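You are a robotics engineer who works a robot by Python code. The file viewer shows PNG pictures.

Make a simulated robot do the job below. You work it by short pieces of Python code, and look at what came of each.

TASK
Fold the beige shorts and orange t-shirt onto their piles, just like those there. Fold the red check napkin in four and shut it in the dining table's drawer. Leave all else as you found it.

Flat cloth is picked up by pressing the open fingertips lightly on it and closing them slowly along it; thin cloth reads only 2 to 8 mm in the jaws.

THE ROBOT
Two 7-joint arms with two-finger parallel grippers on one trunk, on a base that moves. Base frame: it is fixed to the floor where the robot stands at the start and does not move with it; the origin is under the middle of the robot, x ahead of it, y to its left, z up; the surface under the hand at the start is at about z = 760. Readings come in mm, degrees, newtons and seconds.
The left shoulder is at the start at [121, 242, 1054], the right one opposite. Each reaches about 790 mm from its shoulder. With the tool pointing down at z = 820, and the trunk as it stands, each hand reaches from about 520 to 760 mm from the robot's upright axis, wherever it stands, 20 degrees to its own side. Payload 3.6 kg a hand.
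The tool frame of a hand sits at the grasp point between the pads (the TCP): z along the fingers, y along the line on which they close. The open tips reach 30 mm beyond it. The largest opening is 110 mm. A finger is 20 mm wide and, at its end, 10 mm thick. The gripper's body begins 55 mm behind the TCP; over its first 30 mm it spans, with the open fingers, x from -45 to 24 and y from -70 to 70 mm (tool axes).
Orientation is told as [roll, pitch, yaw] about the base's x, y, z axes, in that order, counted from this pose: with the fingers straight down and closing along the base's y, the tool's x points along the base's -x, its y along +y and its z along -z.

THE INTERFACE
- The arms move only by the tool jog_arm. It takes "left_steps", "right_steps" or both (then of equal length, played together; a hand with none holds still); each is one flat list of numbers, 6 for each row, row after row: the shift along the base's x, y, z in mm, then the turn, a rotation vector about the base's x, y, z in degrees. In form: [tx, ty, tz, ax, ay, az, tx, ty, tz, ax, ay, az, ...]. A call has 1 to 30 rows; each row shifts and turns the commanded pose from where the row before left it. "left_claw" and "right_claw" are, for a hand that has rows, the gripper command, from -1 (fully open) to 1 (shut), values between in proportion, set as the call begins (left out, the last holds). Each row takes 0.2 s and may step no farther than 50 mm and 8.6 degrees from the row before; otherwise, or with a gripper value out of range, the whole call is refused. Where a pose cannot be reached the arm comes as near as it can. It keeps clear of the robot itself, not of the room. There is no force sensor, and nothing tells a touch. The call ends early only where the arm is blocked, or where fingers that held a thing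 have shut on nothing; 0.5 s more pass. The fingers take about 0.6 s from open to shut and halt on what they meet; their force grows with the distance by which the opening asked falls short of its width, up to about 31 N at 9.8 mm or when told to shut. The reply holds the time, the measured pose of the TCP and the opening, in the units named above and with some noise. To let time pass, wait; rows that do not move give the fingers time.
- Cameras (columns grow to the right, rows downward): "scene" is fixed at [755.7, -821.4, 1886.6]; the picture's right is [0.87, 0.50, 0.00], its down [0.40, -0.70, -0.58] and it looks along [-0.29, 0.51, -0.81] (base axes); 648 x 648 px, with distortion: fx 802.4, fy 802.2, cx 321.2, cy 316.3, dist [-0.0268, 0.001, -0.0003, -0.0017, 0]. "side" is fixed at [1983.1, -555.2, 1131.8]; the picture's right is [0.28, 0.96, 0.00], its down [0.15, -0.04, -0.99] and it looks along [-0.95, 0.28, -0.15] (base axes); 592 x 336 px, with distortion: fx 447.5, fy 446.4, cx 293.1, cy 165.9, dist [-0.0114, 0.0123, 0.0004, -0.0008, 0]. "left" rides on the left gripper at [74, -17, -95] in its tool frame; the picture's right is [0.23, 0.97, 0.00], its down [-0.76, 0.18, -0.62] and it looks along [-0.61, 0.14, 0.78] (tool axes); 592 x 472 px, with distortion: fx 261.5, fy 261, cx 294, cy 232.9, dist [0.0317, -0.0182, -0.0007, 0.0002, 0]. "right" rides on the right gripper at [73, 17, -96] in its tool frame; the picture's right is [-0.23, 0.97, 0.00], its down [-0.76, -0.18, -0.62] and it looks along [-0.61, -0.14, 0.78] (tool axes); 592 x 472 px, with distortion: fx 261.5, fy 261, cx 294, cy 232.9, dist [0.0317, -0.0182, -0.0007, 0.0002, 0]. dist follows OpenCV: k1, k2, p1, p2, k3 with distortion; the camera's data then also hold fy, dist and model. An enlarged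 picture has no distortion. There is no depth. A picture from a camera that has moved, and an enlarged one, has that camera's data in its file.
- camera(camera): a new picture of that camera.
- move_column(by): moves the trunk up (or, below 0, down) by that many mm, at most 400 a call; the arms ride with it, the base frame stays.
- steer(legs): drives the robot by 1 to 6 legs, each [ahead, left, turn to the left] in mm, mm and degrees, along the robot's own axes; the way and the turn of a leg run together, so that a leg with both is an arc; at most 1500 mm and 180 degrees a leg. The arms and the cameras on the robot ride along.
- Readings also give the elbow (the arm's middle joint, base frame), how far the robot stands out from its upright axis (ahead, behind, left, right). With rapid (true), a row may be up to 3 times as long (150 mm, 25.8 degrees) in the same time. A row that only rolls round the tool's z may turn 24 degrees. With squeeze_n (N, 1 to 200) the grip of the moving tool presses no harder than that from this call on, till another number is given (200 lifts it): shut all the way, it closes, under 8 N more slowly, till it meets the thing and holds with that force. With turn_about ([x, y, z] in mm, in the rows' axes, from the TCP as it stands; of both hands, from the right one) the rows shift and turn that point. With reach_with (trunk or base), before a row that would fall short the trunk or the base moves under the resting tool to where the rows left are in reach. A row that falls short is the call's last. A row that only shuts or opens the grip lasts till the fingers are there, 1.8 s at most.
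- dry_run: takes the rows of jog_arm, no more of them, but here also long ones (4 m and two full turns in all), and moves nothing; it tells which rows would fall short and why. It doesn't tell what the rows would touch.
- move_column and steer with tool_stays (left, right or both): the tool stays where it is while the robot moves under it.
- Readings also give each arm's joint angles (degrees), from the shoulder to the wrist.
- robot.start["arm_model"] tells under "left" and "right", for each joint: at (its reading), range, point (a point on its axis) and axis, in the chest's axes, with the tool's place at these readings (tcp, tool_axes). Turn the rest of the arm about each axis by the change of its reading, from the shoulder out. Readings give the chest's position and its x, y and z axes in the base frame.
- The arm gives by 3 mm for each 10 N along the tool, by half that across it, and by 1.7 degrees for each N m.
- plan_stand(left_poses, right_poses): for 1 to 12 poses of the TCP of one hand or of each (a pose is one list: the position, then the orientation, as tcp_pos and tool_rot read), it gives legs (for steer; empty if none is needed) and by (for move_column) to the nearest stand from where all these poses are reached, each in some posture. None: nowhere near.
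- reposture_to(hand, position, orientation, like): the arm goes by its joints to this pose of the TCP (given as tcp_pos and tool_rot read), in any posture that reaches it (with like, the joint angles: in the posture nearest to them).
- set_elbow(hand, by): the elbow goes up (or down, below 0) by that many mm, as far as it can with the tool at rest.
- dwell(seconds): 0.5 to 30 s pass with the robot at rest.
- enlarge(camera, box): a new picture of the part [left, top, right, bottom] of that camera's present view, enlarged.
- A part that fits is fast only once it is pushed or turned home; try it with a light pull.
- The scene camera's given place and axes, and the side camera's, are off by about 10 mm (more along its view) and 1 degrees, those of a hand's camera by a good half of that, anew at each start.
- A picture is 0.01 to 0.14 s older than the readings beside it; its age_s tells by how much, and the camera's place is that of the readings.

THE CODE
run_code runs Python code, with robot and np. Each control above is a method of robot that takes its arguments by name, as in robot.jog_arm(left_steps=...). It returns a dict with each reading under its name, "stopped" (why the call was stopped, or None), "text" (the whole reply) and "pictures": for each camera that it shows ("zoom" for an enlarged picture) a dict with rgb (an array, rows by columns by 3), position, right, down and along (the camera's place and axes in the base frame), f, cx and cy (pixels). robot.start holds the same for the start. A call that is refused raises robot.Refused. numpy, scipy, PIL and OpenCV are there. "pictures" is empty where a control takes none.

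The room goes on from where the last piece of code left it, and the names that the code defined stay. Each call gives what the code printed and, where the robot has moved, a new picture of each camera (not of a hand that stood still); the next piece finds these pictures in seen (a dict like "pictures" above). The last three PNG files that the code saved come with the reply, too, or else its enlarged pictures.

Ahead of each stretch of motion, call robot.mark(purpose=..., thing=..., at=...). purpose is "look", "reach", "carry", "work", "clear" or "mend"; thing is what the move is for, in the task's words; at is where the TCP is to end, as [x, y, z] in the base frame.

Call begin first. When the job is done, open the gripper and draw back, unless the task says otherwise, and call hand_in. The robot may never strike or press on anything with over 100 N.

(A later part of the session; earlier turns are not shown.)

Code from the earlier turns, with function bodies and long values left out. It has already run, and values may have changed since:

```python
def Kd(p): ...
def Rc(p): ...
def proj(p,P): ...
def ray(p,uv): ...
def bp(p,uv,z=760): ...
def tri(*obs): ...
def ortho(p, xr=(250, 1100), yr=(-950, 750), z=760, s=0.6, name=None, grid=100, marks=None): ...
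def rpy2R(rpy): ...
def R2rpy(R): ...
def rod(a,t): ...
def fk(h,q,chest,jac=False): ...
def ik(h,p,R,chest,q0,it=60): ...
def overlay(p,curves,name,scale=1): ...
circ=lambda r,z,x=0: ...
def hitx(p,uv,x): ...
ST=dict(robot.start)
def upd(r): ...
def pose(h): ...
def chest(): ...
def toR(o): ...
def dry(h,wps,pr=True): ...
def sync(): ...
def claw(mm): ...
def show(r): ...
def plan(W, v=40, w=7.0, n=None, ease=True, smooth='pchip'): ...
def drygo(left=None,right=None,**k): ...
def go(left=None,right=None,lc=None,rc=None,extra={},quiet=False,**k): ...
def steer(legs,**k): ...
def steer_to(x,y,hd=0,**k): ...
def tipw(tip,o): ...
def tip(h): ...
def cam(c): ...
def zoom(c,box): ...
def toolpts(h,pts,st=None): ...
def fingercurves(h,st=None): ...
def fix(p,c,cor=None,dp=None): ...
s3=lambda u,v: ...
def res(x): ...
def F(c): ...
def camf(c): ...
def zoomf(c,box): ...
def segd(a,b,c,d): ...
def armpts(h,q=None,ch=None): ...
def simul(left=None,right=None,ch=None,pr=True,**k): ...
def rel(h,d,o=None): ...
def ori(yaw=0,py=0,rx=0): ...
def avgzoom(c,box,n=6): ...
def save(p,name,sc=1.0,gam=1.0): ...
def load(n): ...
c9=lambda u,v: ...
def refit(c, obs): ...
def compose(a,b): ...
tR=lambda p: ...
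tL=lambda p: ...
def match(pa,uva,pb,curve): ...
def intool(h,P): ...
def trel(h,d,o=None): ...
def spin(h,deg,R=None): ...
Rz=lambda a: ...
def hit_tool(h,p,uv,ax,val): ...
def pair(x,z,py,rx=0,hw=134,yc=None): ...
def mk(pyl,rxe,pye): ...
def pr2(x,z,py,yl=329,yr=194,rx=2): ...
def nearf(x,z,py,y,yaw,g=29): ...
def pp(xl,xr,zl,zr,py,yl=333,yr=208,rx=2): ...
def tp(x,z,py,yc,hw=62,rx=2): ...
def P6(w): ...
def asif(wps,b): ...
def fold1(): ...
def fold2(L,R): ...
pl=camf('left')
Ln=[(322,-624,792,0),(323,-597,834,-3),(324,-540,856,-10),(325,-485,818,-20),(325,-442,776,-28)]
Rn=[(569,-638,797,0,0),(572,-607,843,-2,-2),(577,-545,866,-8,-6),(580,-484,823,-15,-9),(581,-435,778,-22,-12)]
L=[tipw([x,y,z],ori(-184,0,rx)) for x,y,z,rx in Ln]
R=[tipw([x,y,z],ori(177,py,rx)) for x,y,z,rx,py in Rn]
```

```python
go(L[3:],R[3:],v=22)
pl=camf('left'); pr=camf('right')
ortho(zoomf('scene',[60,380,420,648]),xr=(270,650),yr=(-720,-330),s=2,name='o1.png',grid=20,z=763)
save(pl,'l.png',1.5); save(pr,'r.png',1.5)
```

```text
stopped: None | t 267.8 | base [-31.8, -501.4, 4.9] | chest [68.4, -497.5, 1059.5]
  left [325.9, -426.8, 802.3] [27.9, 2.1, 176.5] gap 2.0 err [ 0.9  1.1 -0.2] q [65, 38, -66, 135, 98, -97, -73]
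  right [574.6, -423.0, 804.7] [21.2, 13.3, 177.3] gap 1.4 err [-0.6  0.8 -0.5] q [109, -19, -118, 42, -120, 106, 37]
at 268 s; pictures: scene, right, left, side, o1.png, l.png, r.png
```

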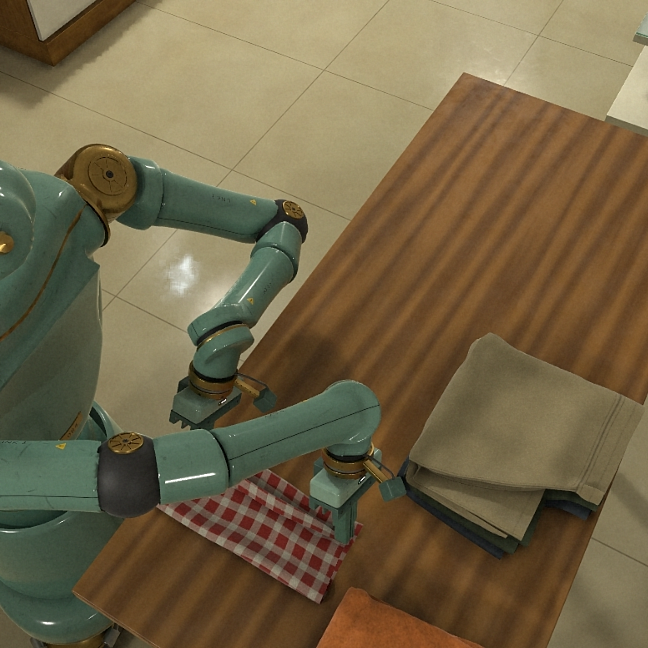

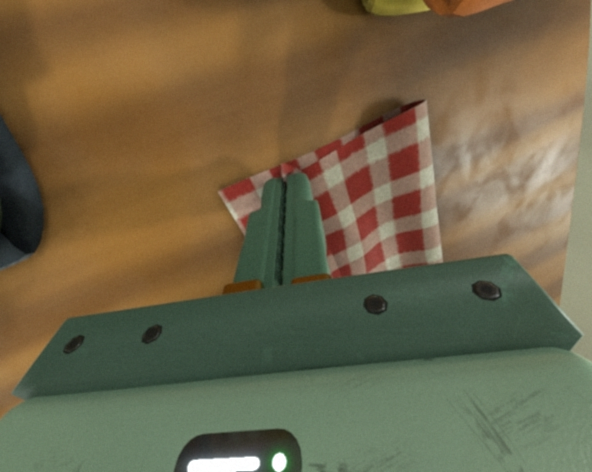

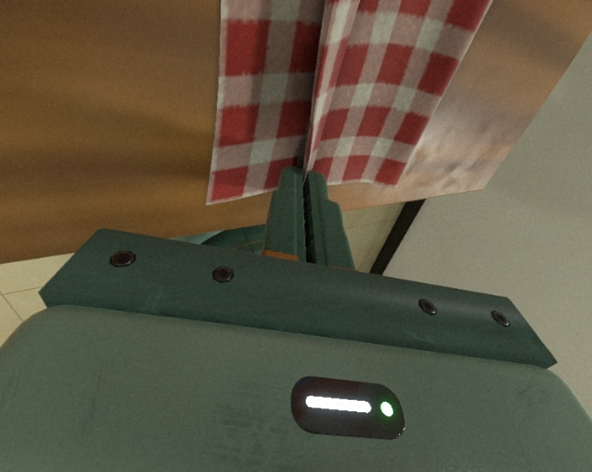

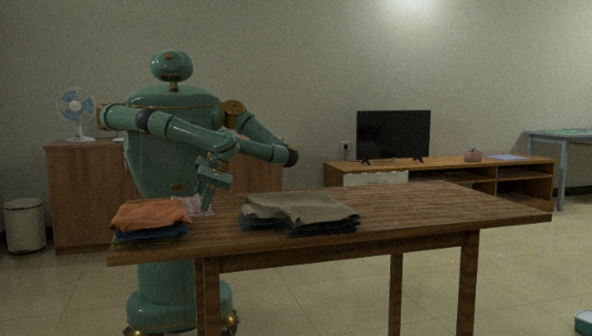

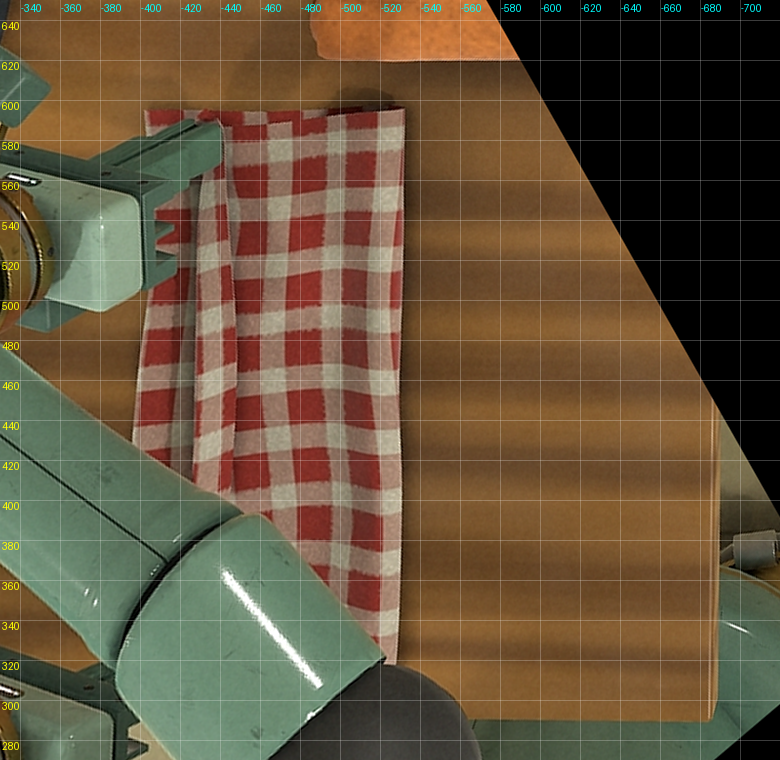

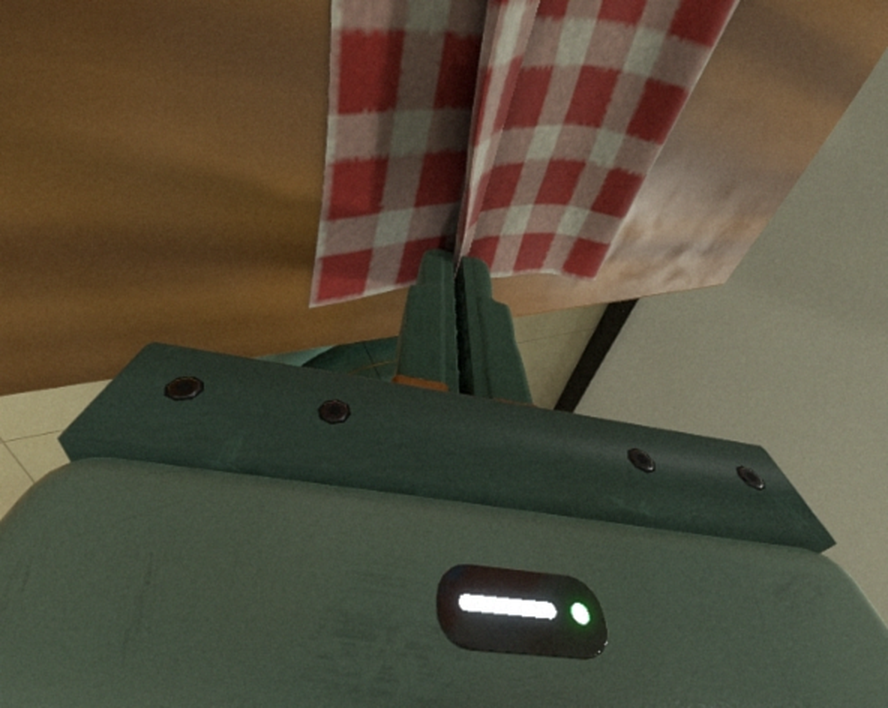

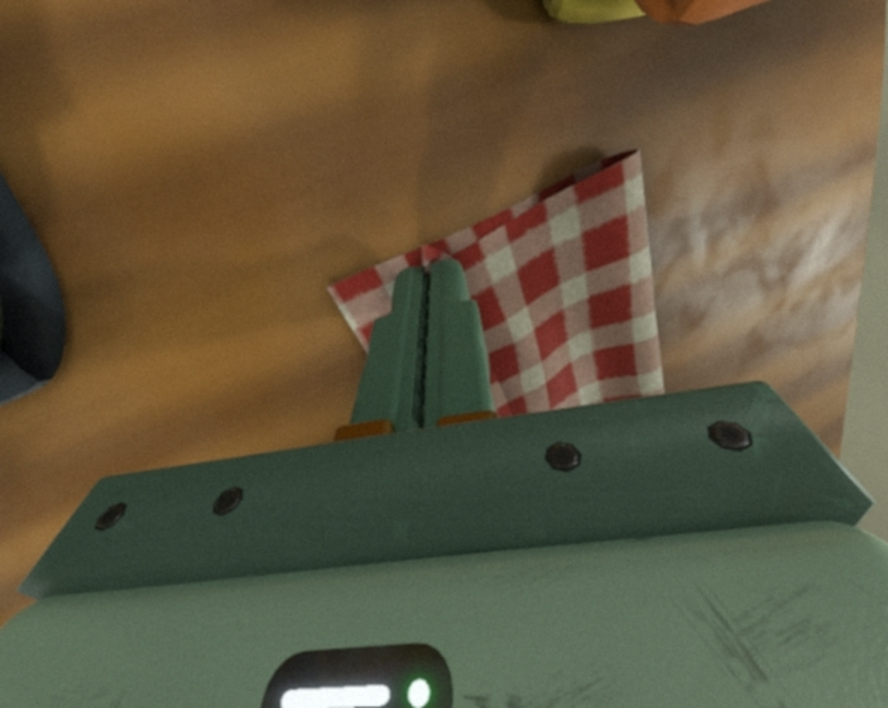

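```python
robot.mark(purpose='clear',thing='red check napkin',at=[325,-415,806])
L=[tipw([325,-426,778],ori(-184,0,-22))]; R=[tipw([582,-421,779],ori(177,-12,-16))]
if drygo(L,R,n=3): go(L,R,lc=32,rc=32,n=3,ease=False)
pl=camf('left'); pr=camf('right')
ortho(zoomf('scene',[60,380,420,648]),xr=(270,650),yr=(-720,-330),s=2,name='o1.png',grid=20,z=763)
save(pl,'l.png',1.5); save(pr,'r.png',1.5)
```

```text
dry 3 rows: every row is in reach
stopped: None | t 269.4 | base [-31.8, -501.4, 4.9] | chest [68.5, -497.3, 1059.5]
  left [325.9, -414.5, 805.5] [22.1, 1.3, 176.4] gap 32.1 err [ 0.9  0.3 -0.3] q [71, 38, -70, 135, 102, -103, -67]
  right [576.2, -412.6, 806.8] [15.4, 12.7, 177.0] gap 32.3 err [ 0.2  0.1 -0.4] q [109, -16, -114, 45, -119, 101, 40]
at 269 s; pictures: scene, right, left, side, o1.png, l.png, r.png
```

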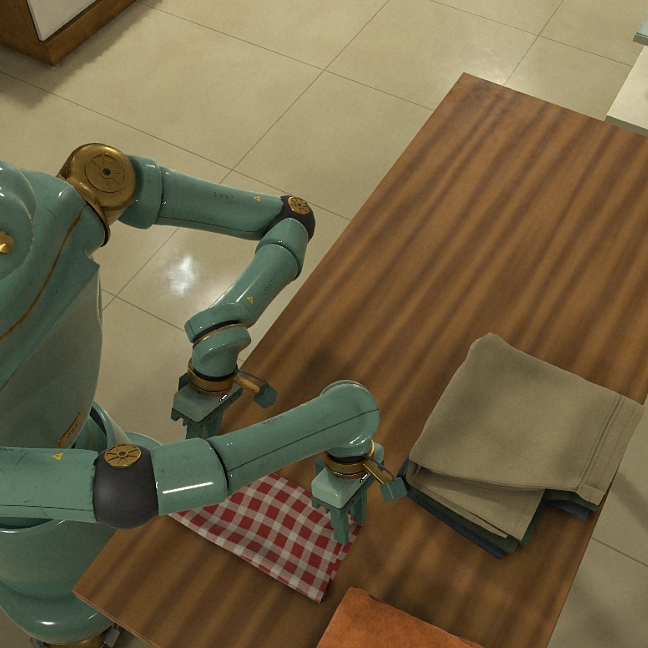

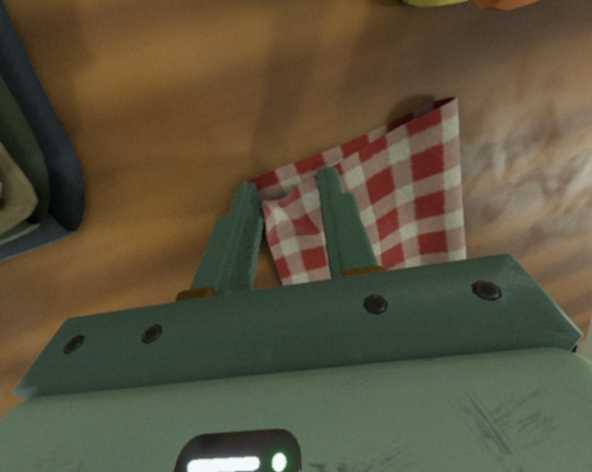

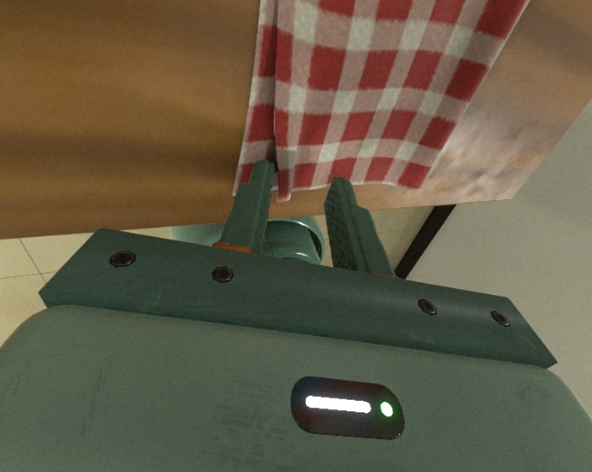

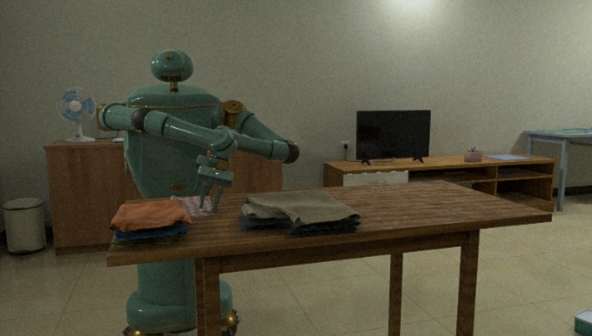

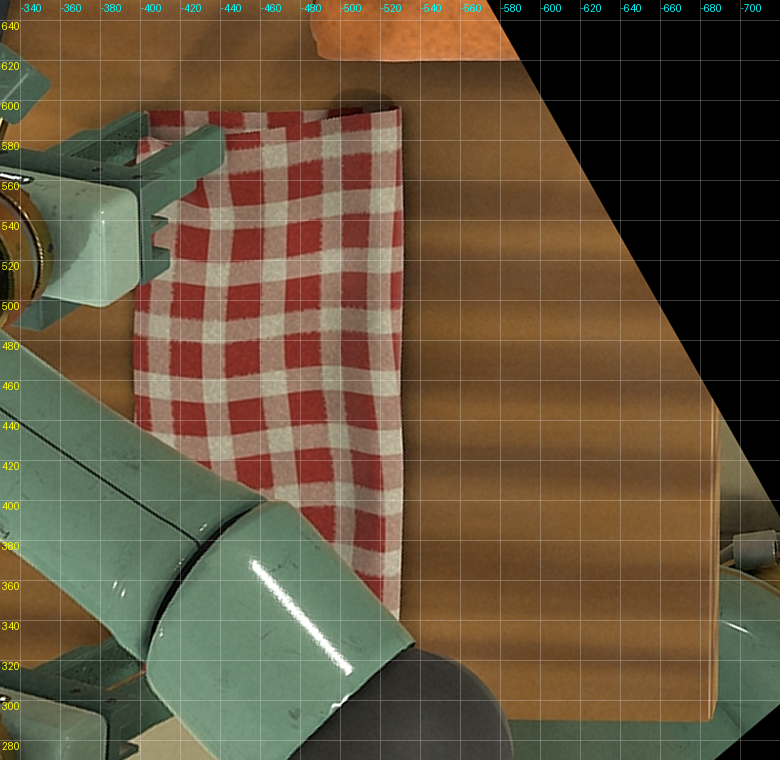

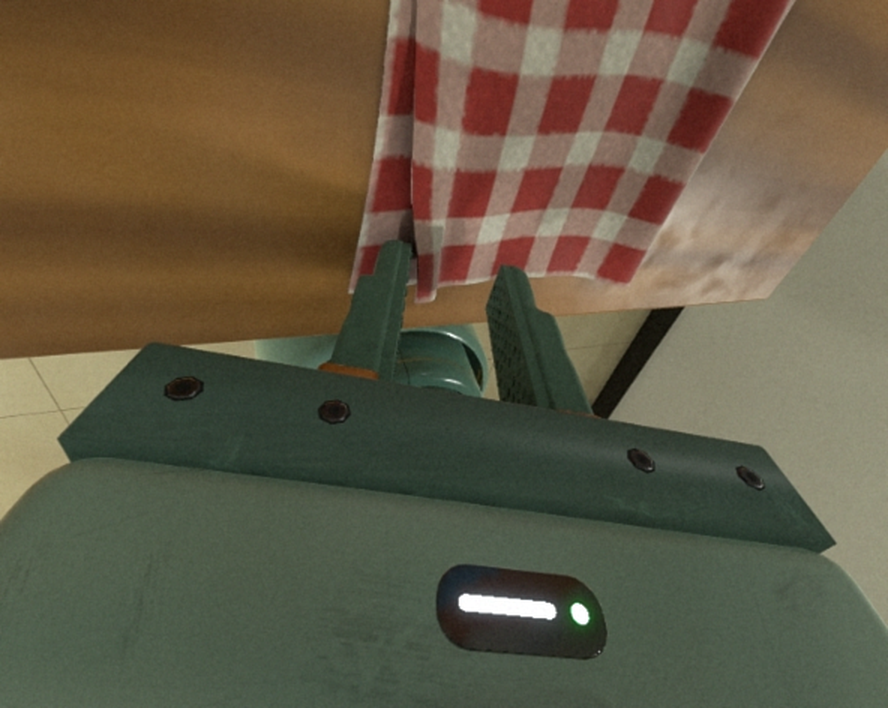

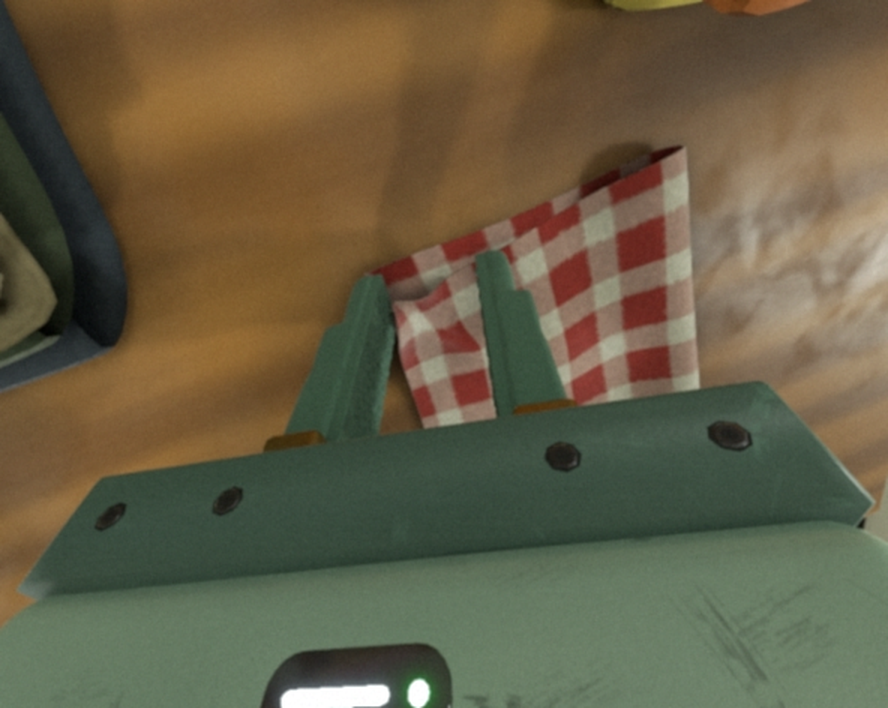

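```python
L=[tipw([325,-408,800],ori(-184,0,-18)),tipw([332,-400,822],ori(-140,0,-9)),tipw([338,-404,805],ori(-92,0,-3))]
R=[tipw([580,-412,806],ori(177,-12,-12)),tipw([470,-510,835],ori(135,-5,0)),tipw([338,-524,805],ori(88,0,3))]
simul(L,R)
if drygo(L,R):
    robot.mark(purpose='reach',thing='red check napkin: near corners',at=[338,-404,835])
    go(L,R,lc=36,rc=36)
pl=camf('left'); pr=camf('right')
ortho(zoomf('scene',[60,380,420,648]),xr=(270,650),yr=(-720,-330),s=2,name='o1.png',grid=20,z=763)
ortho(pl,xr=(280,480),yr=(-560,-360),s=4,name='l.png',grid=10,z=763)
ortho(pr,xr=(280,480),yr=(-560,-360),s=4,name='r.png',grid=10,z=763)
```

```text
[(196, [0, 0]), (200, [0, 0]), (205, [0, 0]), (204, [0, 0]), (199, [0, 0]), (195, [0, 0]), (188, [0, 0]), (179, [0, 0]), (169, [0, 0]), (159, [0, 0]), (149, [0, 0]), (141, [0, 0]), (134, [0, 0]), (128, [0, 0]), (124, [0, 0]), (123, [0, 0])] [ 102.   29.  -92.  130.  117. -104.   37.] [  99.   25.  -90.  130. -132.  108.  167.] elbows [ 339. -103. 1032.] [ 408. -816. 1018.]
dry 16 rows: every row is in reach
stopped: None | t 273.1 | base [-31.8, -501.4, 4.9] | chest [68.7, -497.1, 1059.1]
  left [339.0, -401.7, 835.0] [0.2, -3.2, -92.0] gap 36.0 err [1.  0.7 0. ] q [102, 30, -92, 130, 117, -104, 37]
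  right [338.4, -526.2, 835.2] [0.1, -2.9, 87.9] gap 36.4 err [ 0.4 -0.6  0.2] q [100, 25, -90, 130, -132, 108, 168]
at 273 s; pictures: scene, right, left, side, o1.png, l.png, r.png
```

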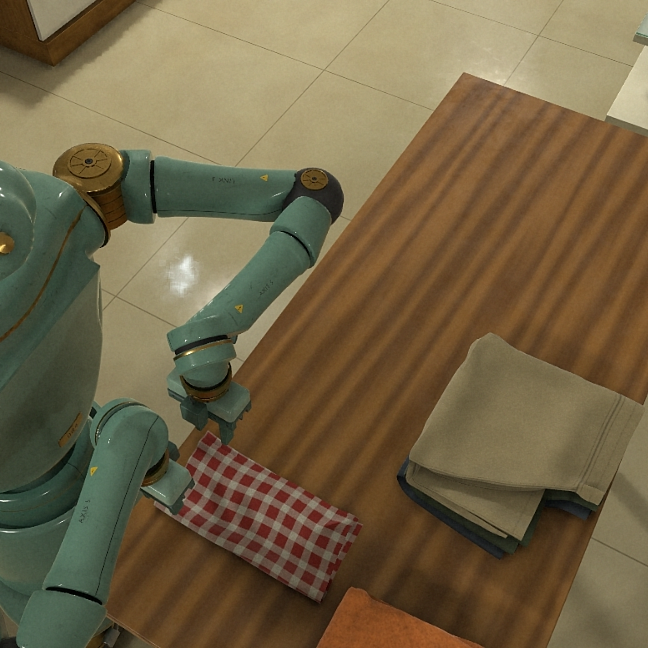

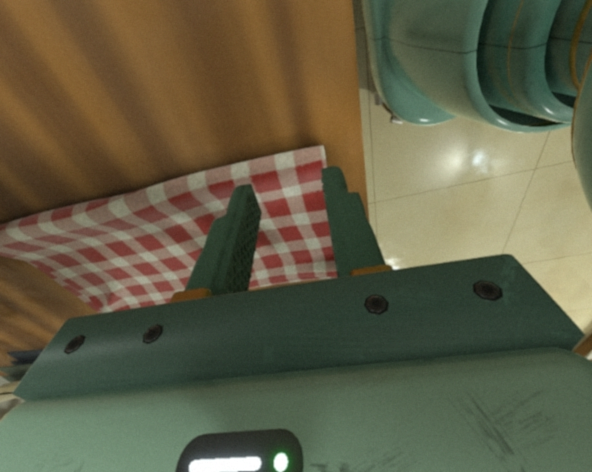

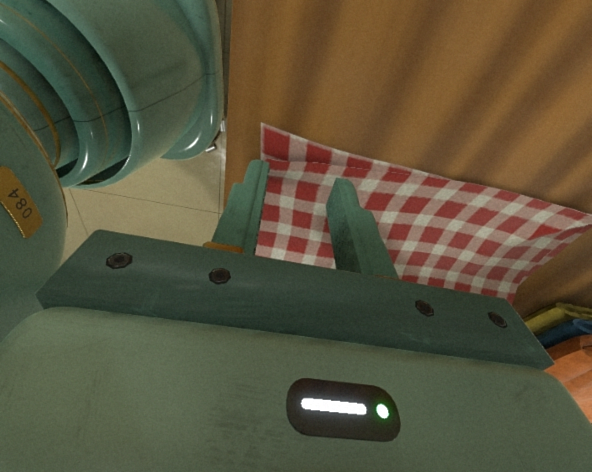

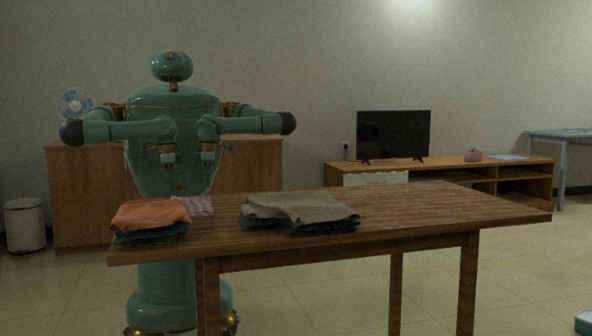

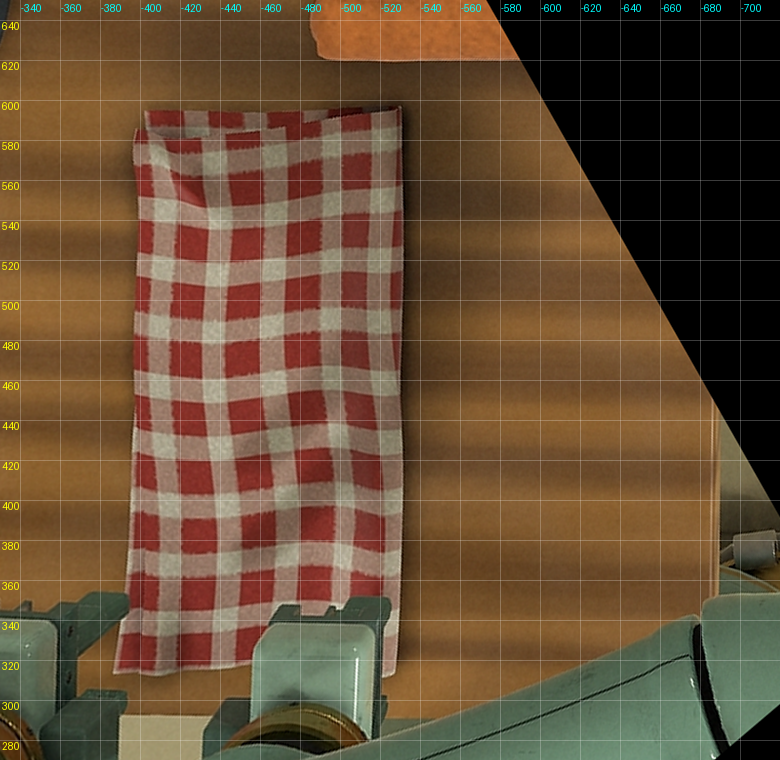

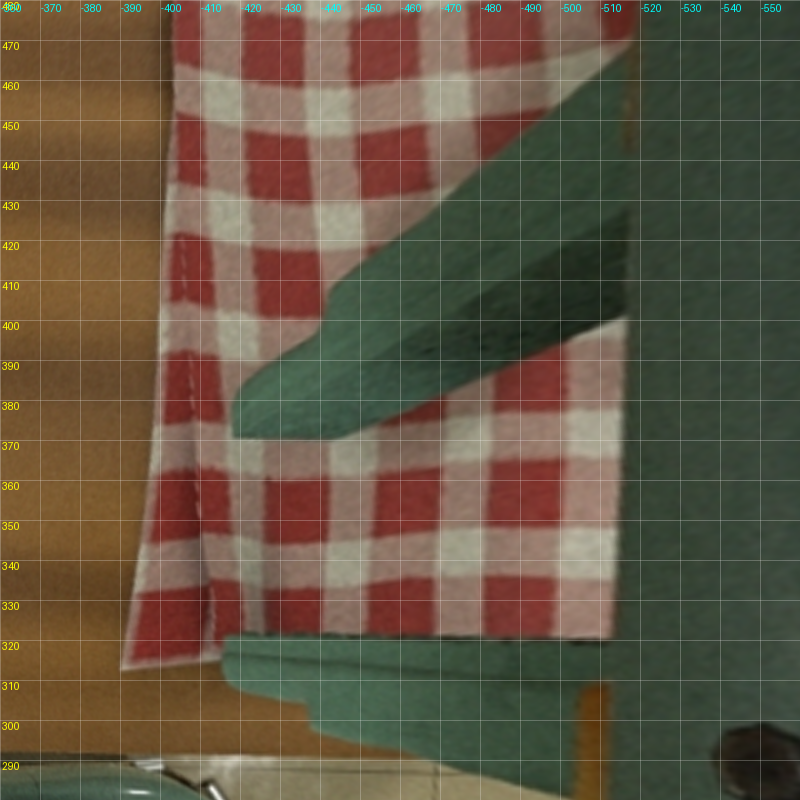

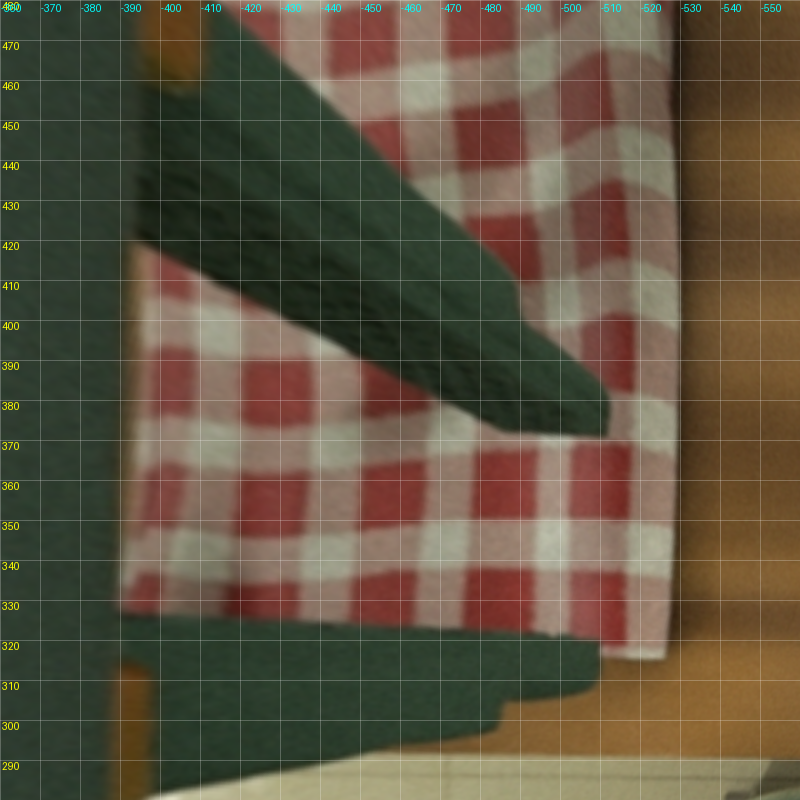

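```python
L=[tipw([341,-413,780],ori(-90,0,-1.5)),tipw([341,-415,759.5],ori(-90,0,-1.5))]
R=[tipw([341,-521,780],ori(90,0,1.5)),tipw([341,-520,760.5],ori(90,0,1.5))]
simul(L,R,v=20)
if drygo(L,R,v=20):
    robot.mark(purpose='reach',thing='red check napkin: near corners',at=[341,-414,790])
    go(L,R,lc=38,rc=38,v=20)
print(tip('left'),tip('right'))
save(zoomf('left',[190,100,410,270]),'l.png',1); save(zoomf('right',[180,100,400,270]),'r.png',1)
save(zoomf('side',[120,110,240,220]),'s.png',1.5)
```

```text
[(118, [0, 0]), (111, [0, 0]), (107, [0, 0]), (107, [0, 0])] [  96.   26.  -96.  126.  109. -104.   39.] [  96.   23.  -96.  127. -137.  104.  166.] elbows [ 344. -120.  999.] [ 408. -807.  999.]
dry 4 rows: every row is in reach
stopped: None | t 274.9 | base [-31.8, -501.4, 4.9] | chest [67.6, -497.3, 1059.4]
  left [341.1, -415.1, 793.0] [0.3, -1.5, -89.8] gap 37.9 err [ 0.1 -0.9  3.5] q [97, 26, -96, 126, 109, -103, 39]
  right [340.9, -521.2, 794.2] [0.0, -1.5, 89.9] gap 36.4 err [-0.1 -0.4  3.7] q [97, 23, -95, 127, -136, 105, 166]
[ 341.25981916 -415.88474459  763.01069134] [ 340.90137062 -520.41469275  764.21028025]
at 275 s; pictures: scene, right, left, side, l.png, r.png, s.png
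```

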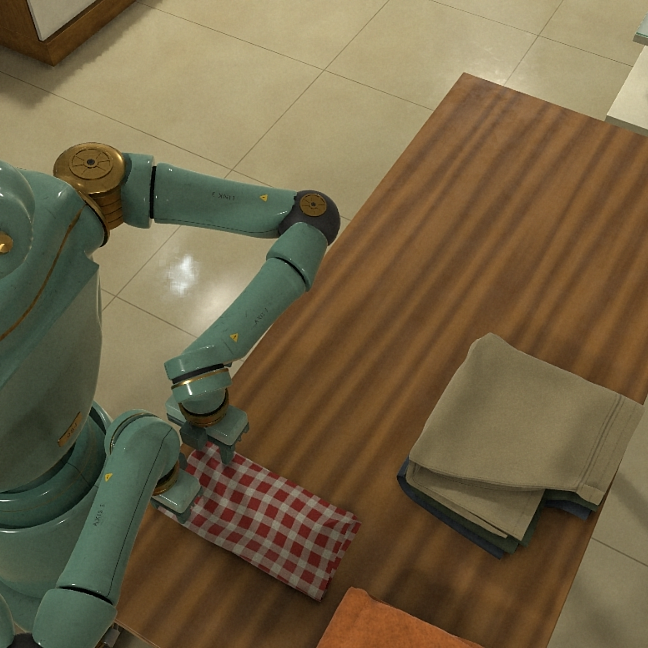

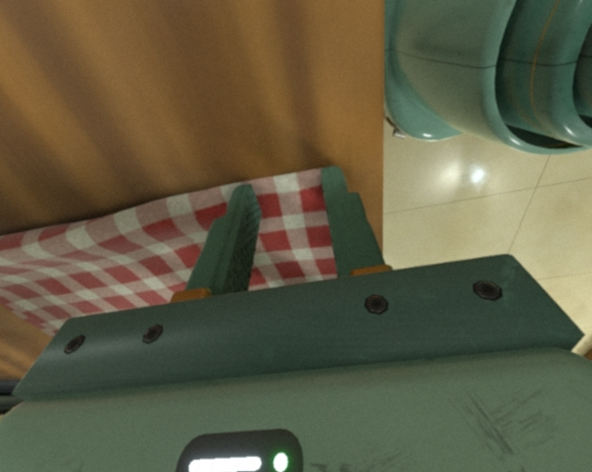

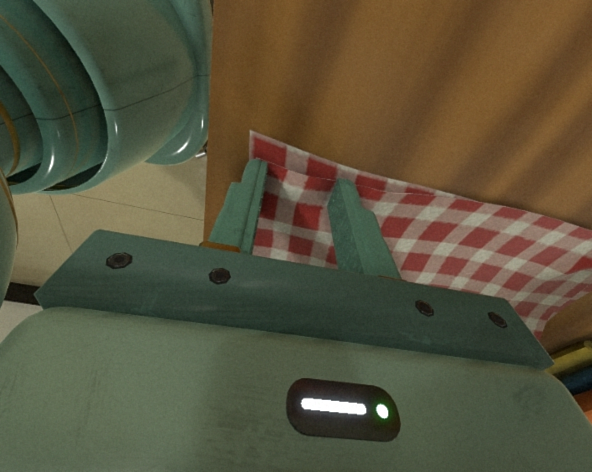

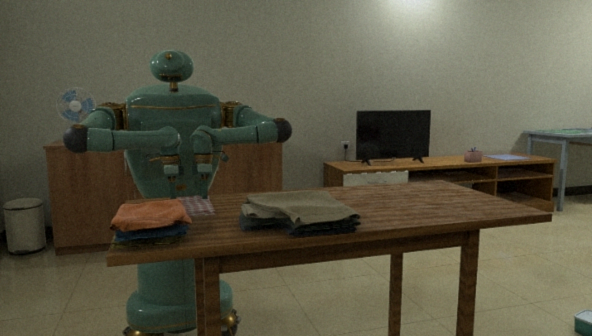

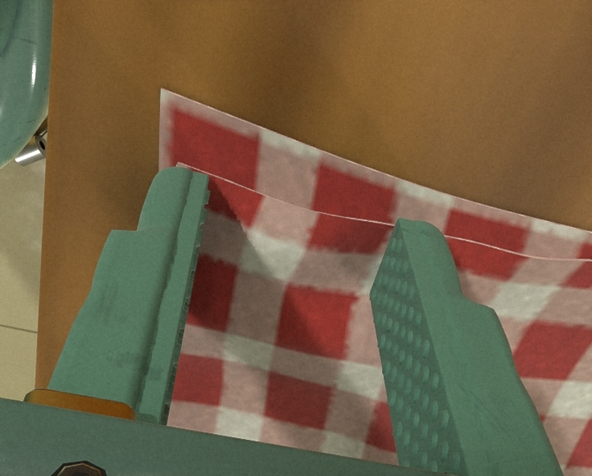

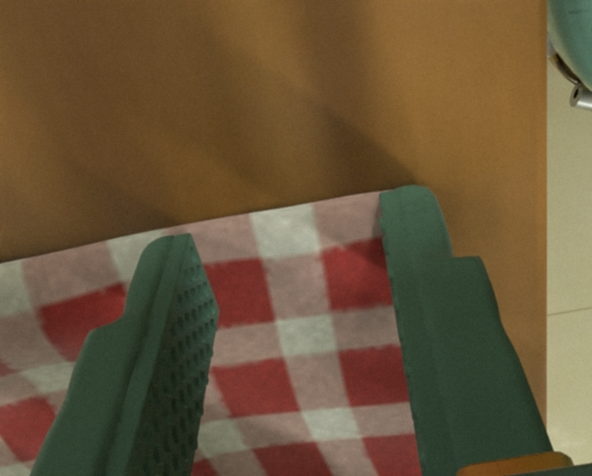

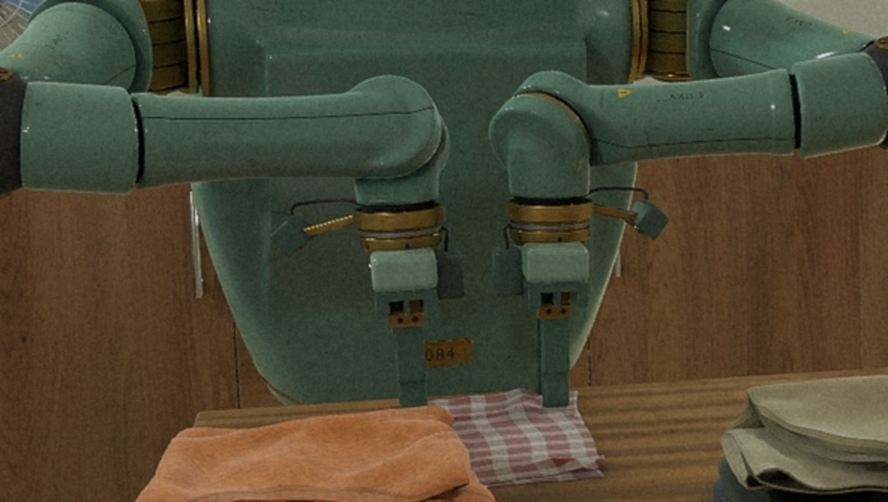

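```python
go([rel('left',[1,0,-0.7]),rel('left',[10,0,-0.7])],[rel('right',[1,0,-0.5]),rel('right',[10,0,-0.5])],lc=0,rc=0,n=6,ease=False,extra=dict(squeeze_n=16))
print(tip('left'),tip('right'))
save(zoomf('left',[190,100,410,270]),'l.png',1); save(zoomf('right',[180,100,400,270]),'r.png',1)
ortho(zoomf('scene',[100,400,400,648]),xr=(270,650),yr=(-620,-320),s=2.4,name='o1.png',grid=20,z=763)
```

```text
stopped: None | t 276.5 | base [-31.8, -501.4, 4.9] | chest [66.9, -497.5, 1059.2]
  left [349.6, -414.8, 793.1] [0.2, -1.7, -90.0] gap 9.7 err [-1.4 -0.6  4.3] q [97, 26, -95, 125, 110, -103, 37]
  right [349.2, -520.6, 794.3] [0.1, -1.4, 90.0] gap 3.6 err [-1.8  0.2  4.3] q [97, 23, -95, 125, -136, 105, 164]
[ 349.70471954 -415.6899819   763.11338689] [ 349.14764015 -519.86703577  764.30900099]
at 276 s; pictures: scene, right, left, side, l.png, r.png, o1.png
```

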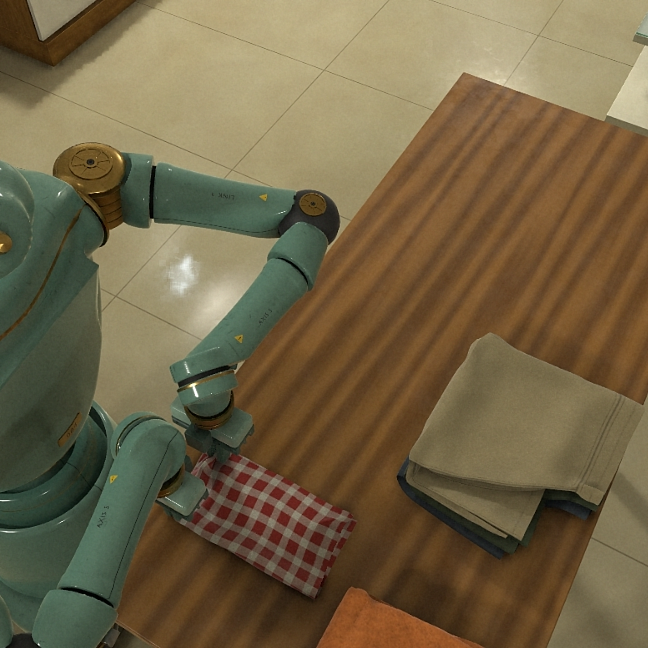

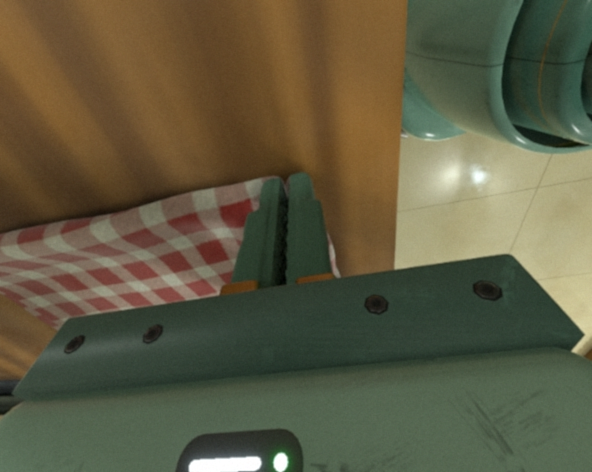

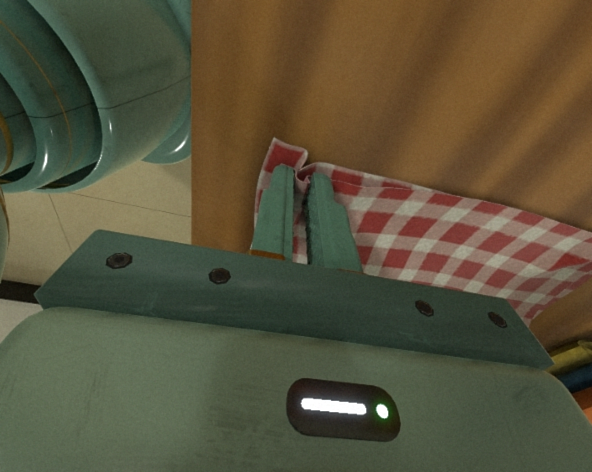

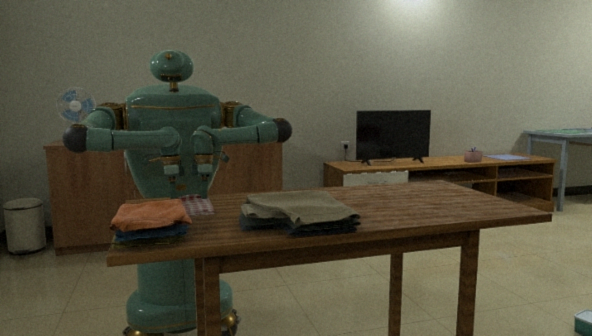

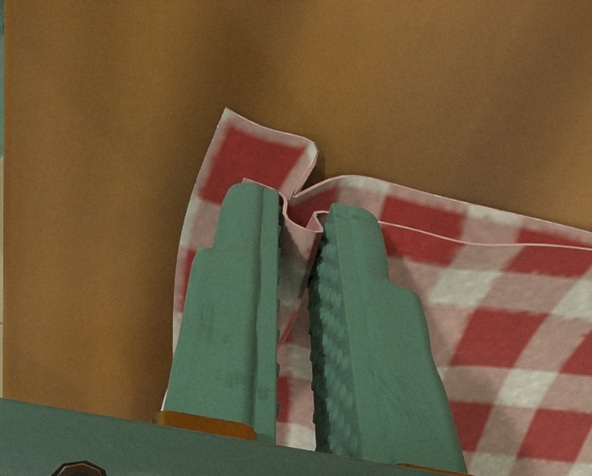

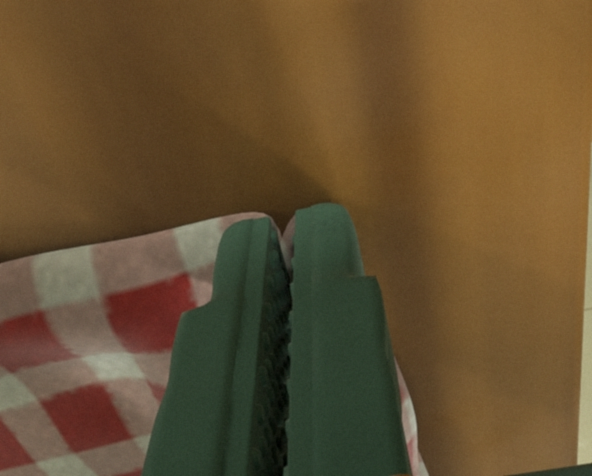

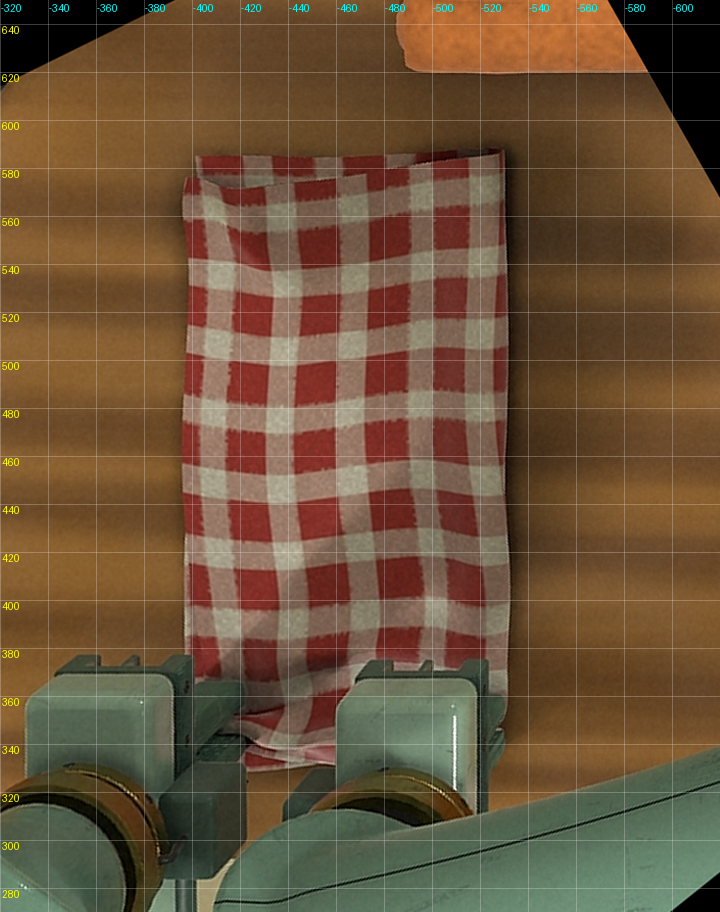

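```python
def np2(x,z,py,dy=0): return tipw([x,-415+dy,z],ori(-90,py,-2)),tipw([x,-520.5+dy,z+1],ori(90,py,2))
pts=[(356,792,0),(383,834,1),(440,857,6),(495,822,13,-1),(538,779,19,-1)]
L=[np2(*p)[0] for p in pts]; R=[np2(*p)[1] for p in pts]
simul(L,R,v=22)
if drygo(L,R,v=22):
    robot.mark(purpose='work',thing='red check napkin: fold in four',at=[548,-415,807])
    go([rel('left',[0,0,2])],[rel('right',[0,0,2])],lc=0,rc=0,n=1,ease=False,extra=dict(squeeze_n=200))
    go(L[:3],R[:3],v=22)
ortho(zoomf('scene',[100,400,400,648]),xr=(270,650),yr=(-620,-320),s=2.4,name='o1.png',grid=20,z=763)
save(zoomf('side',[120,110,240,220]),'s.png',1.5)
```

```text
[(107, [0, 0]), (108, [0, 0]), (108, [0, 0]), (108, [0, 0]), (108, [0, 0]), (108, [0, 0]), (108, [0, 0]), (108, [0, 0]), (108, [0, 0]), (108, [0, 0]), (108, [0, 0]), (108, [0, 0]), (108, [0, 0]), (108, [0, 0])] [  99.    3.  -88.   49.  140. -122.   -6.] [ 102.   11.  -96.   60. -110.  112.  107.] elbows [ 375. -241. 1012.] [ 418. -743. 1028.]
dry 14 rows: every row is in reach
stopped: None | t 276.9 | base [-31.8, -501.4, 4.9] | chest [67.9, -497.5, 1059.1]
  left [351.0, -415.1, 793.0] [0.0, -1.5, -90.0] gap 8.0 err [ 0.  -0.9  2.2] q [97, 26, -95, 124, 110, -103, 37]
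  right [350.1, -520.9, 794.3] [0.2, -1.4, 90.0] gap 3.5 err [-0.9 -0.1  2.3] q [97, 24, -95, 125, -136, 105, 164]
stopped: None | t 279.0 | base [-31.8, -501.4, 4.9] | chest [68.9, -497.4, 1058.6]
  left [443.6, -414.3, 886.8] [-5.8, -2.1, -89.5] gap 7.8 err [ 0.5 -0.3 -0. ] q [109, 22, -88, 102, 135, -112, 21]
  right [443.4, -522.9, 887.9] [5.9, -2.2, 89.9] gap 3.4 err [ 0.3 -1.4  0.1] q [109, 25, -88, 105, -117, 110, 140]
at 280 s; pictures: scene, right, left, side, o1.png, s.png
```

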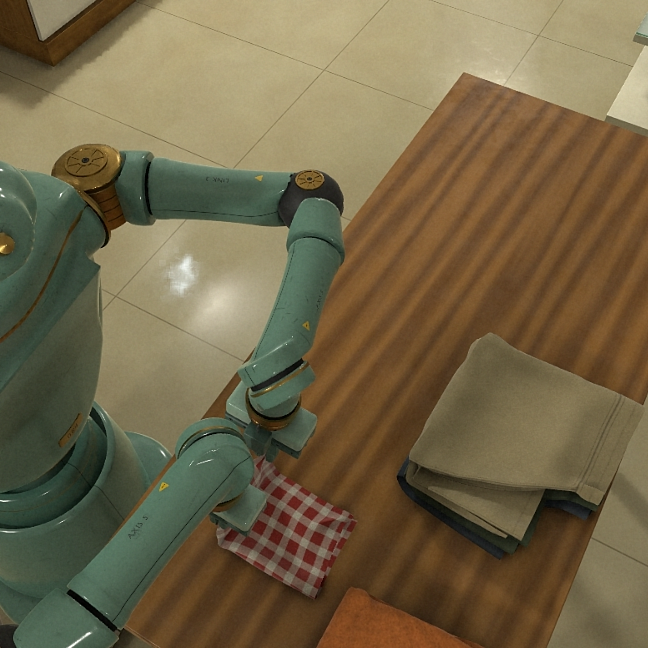

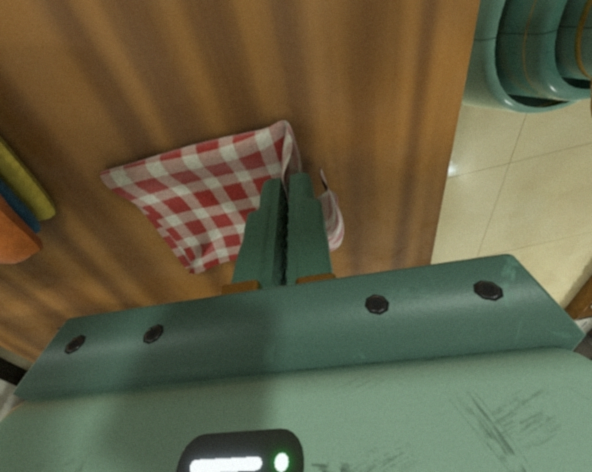

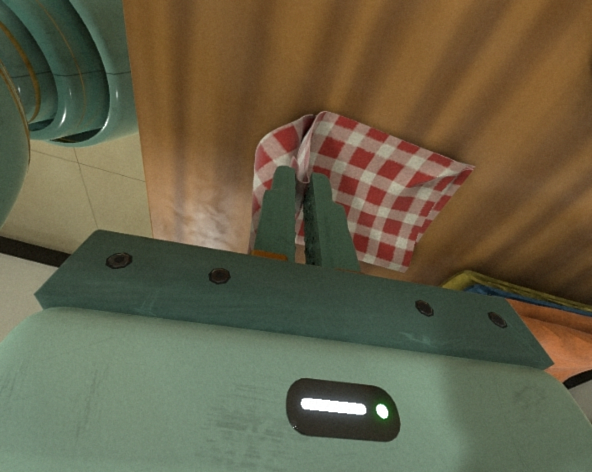

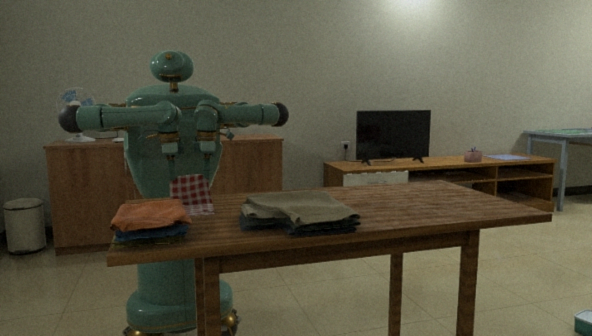

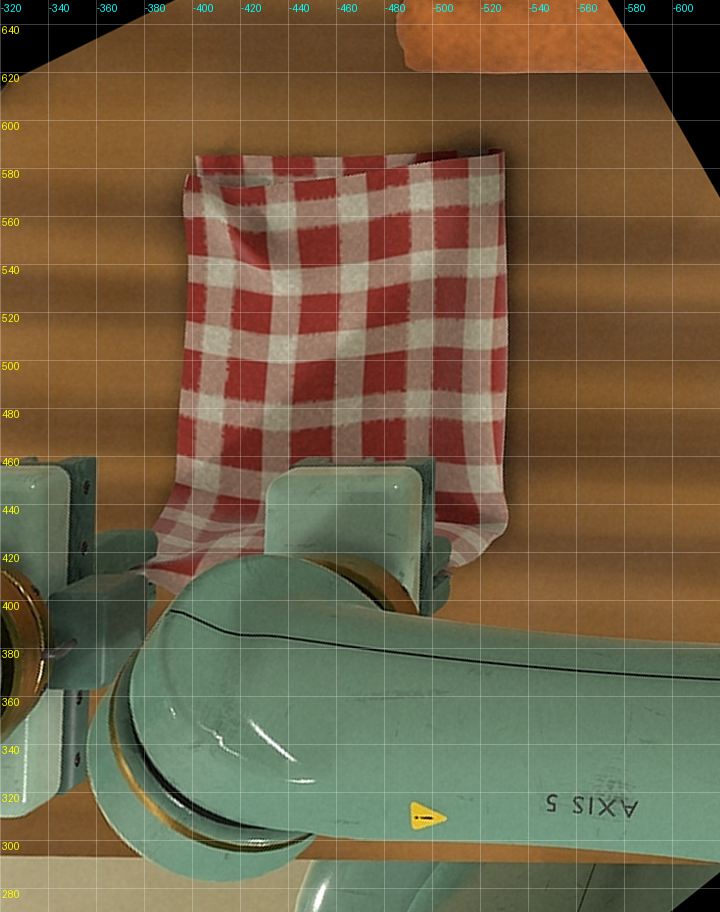

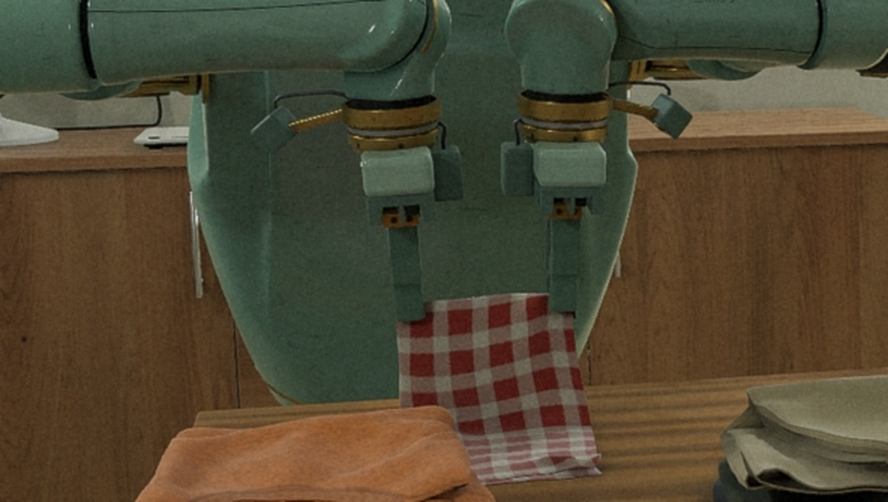

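```python
pts=[(495,822,10,-1),(538,780,13,-1)]
L=[np2(*p)[0] for p in pts]; R=[np2(*p)[1] for p in pts]
if drygo(L,R,v=22): go(L,R,v=22)
pl=camf('left'); pr=camf('right')
ortho(zoomf('scene',[100,400,400,648]),xr=(370,650),yr=(-620,-320),s=2.4,name='o1.png',grid=20,z=765)
save(zoomf('left',[120,60,460,300]),'l.png',1.3); save(zoomf('right',[130,60,470,300]),'r.png',1.3)
```

```text
dry 7 rows: every row is in reach
stopped: None | t 285.2 | base [-31.8, -501.4, 4.9] | chest [69.1, -497.3, 1058.6]
  left [544.9, -415.3, 808.9] [-13.1, -2.3, -89.5] gap 7.8 err [ 0.2 -0.3 -0.3] q [98, 8, -87, 62, 132, -116, -2]
  right [544.8, -523.0, 809.4] [13.1, -1.9, 89.8] gap 3.4 err [ 0.1 -0.5 -0.8] q [103, 15, -95, 70, -113, 107, 115]
at 285 s; pictures: scene, right, left, side, o1.png, l.png, r.png
```

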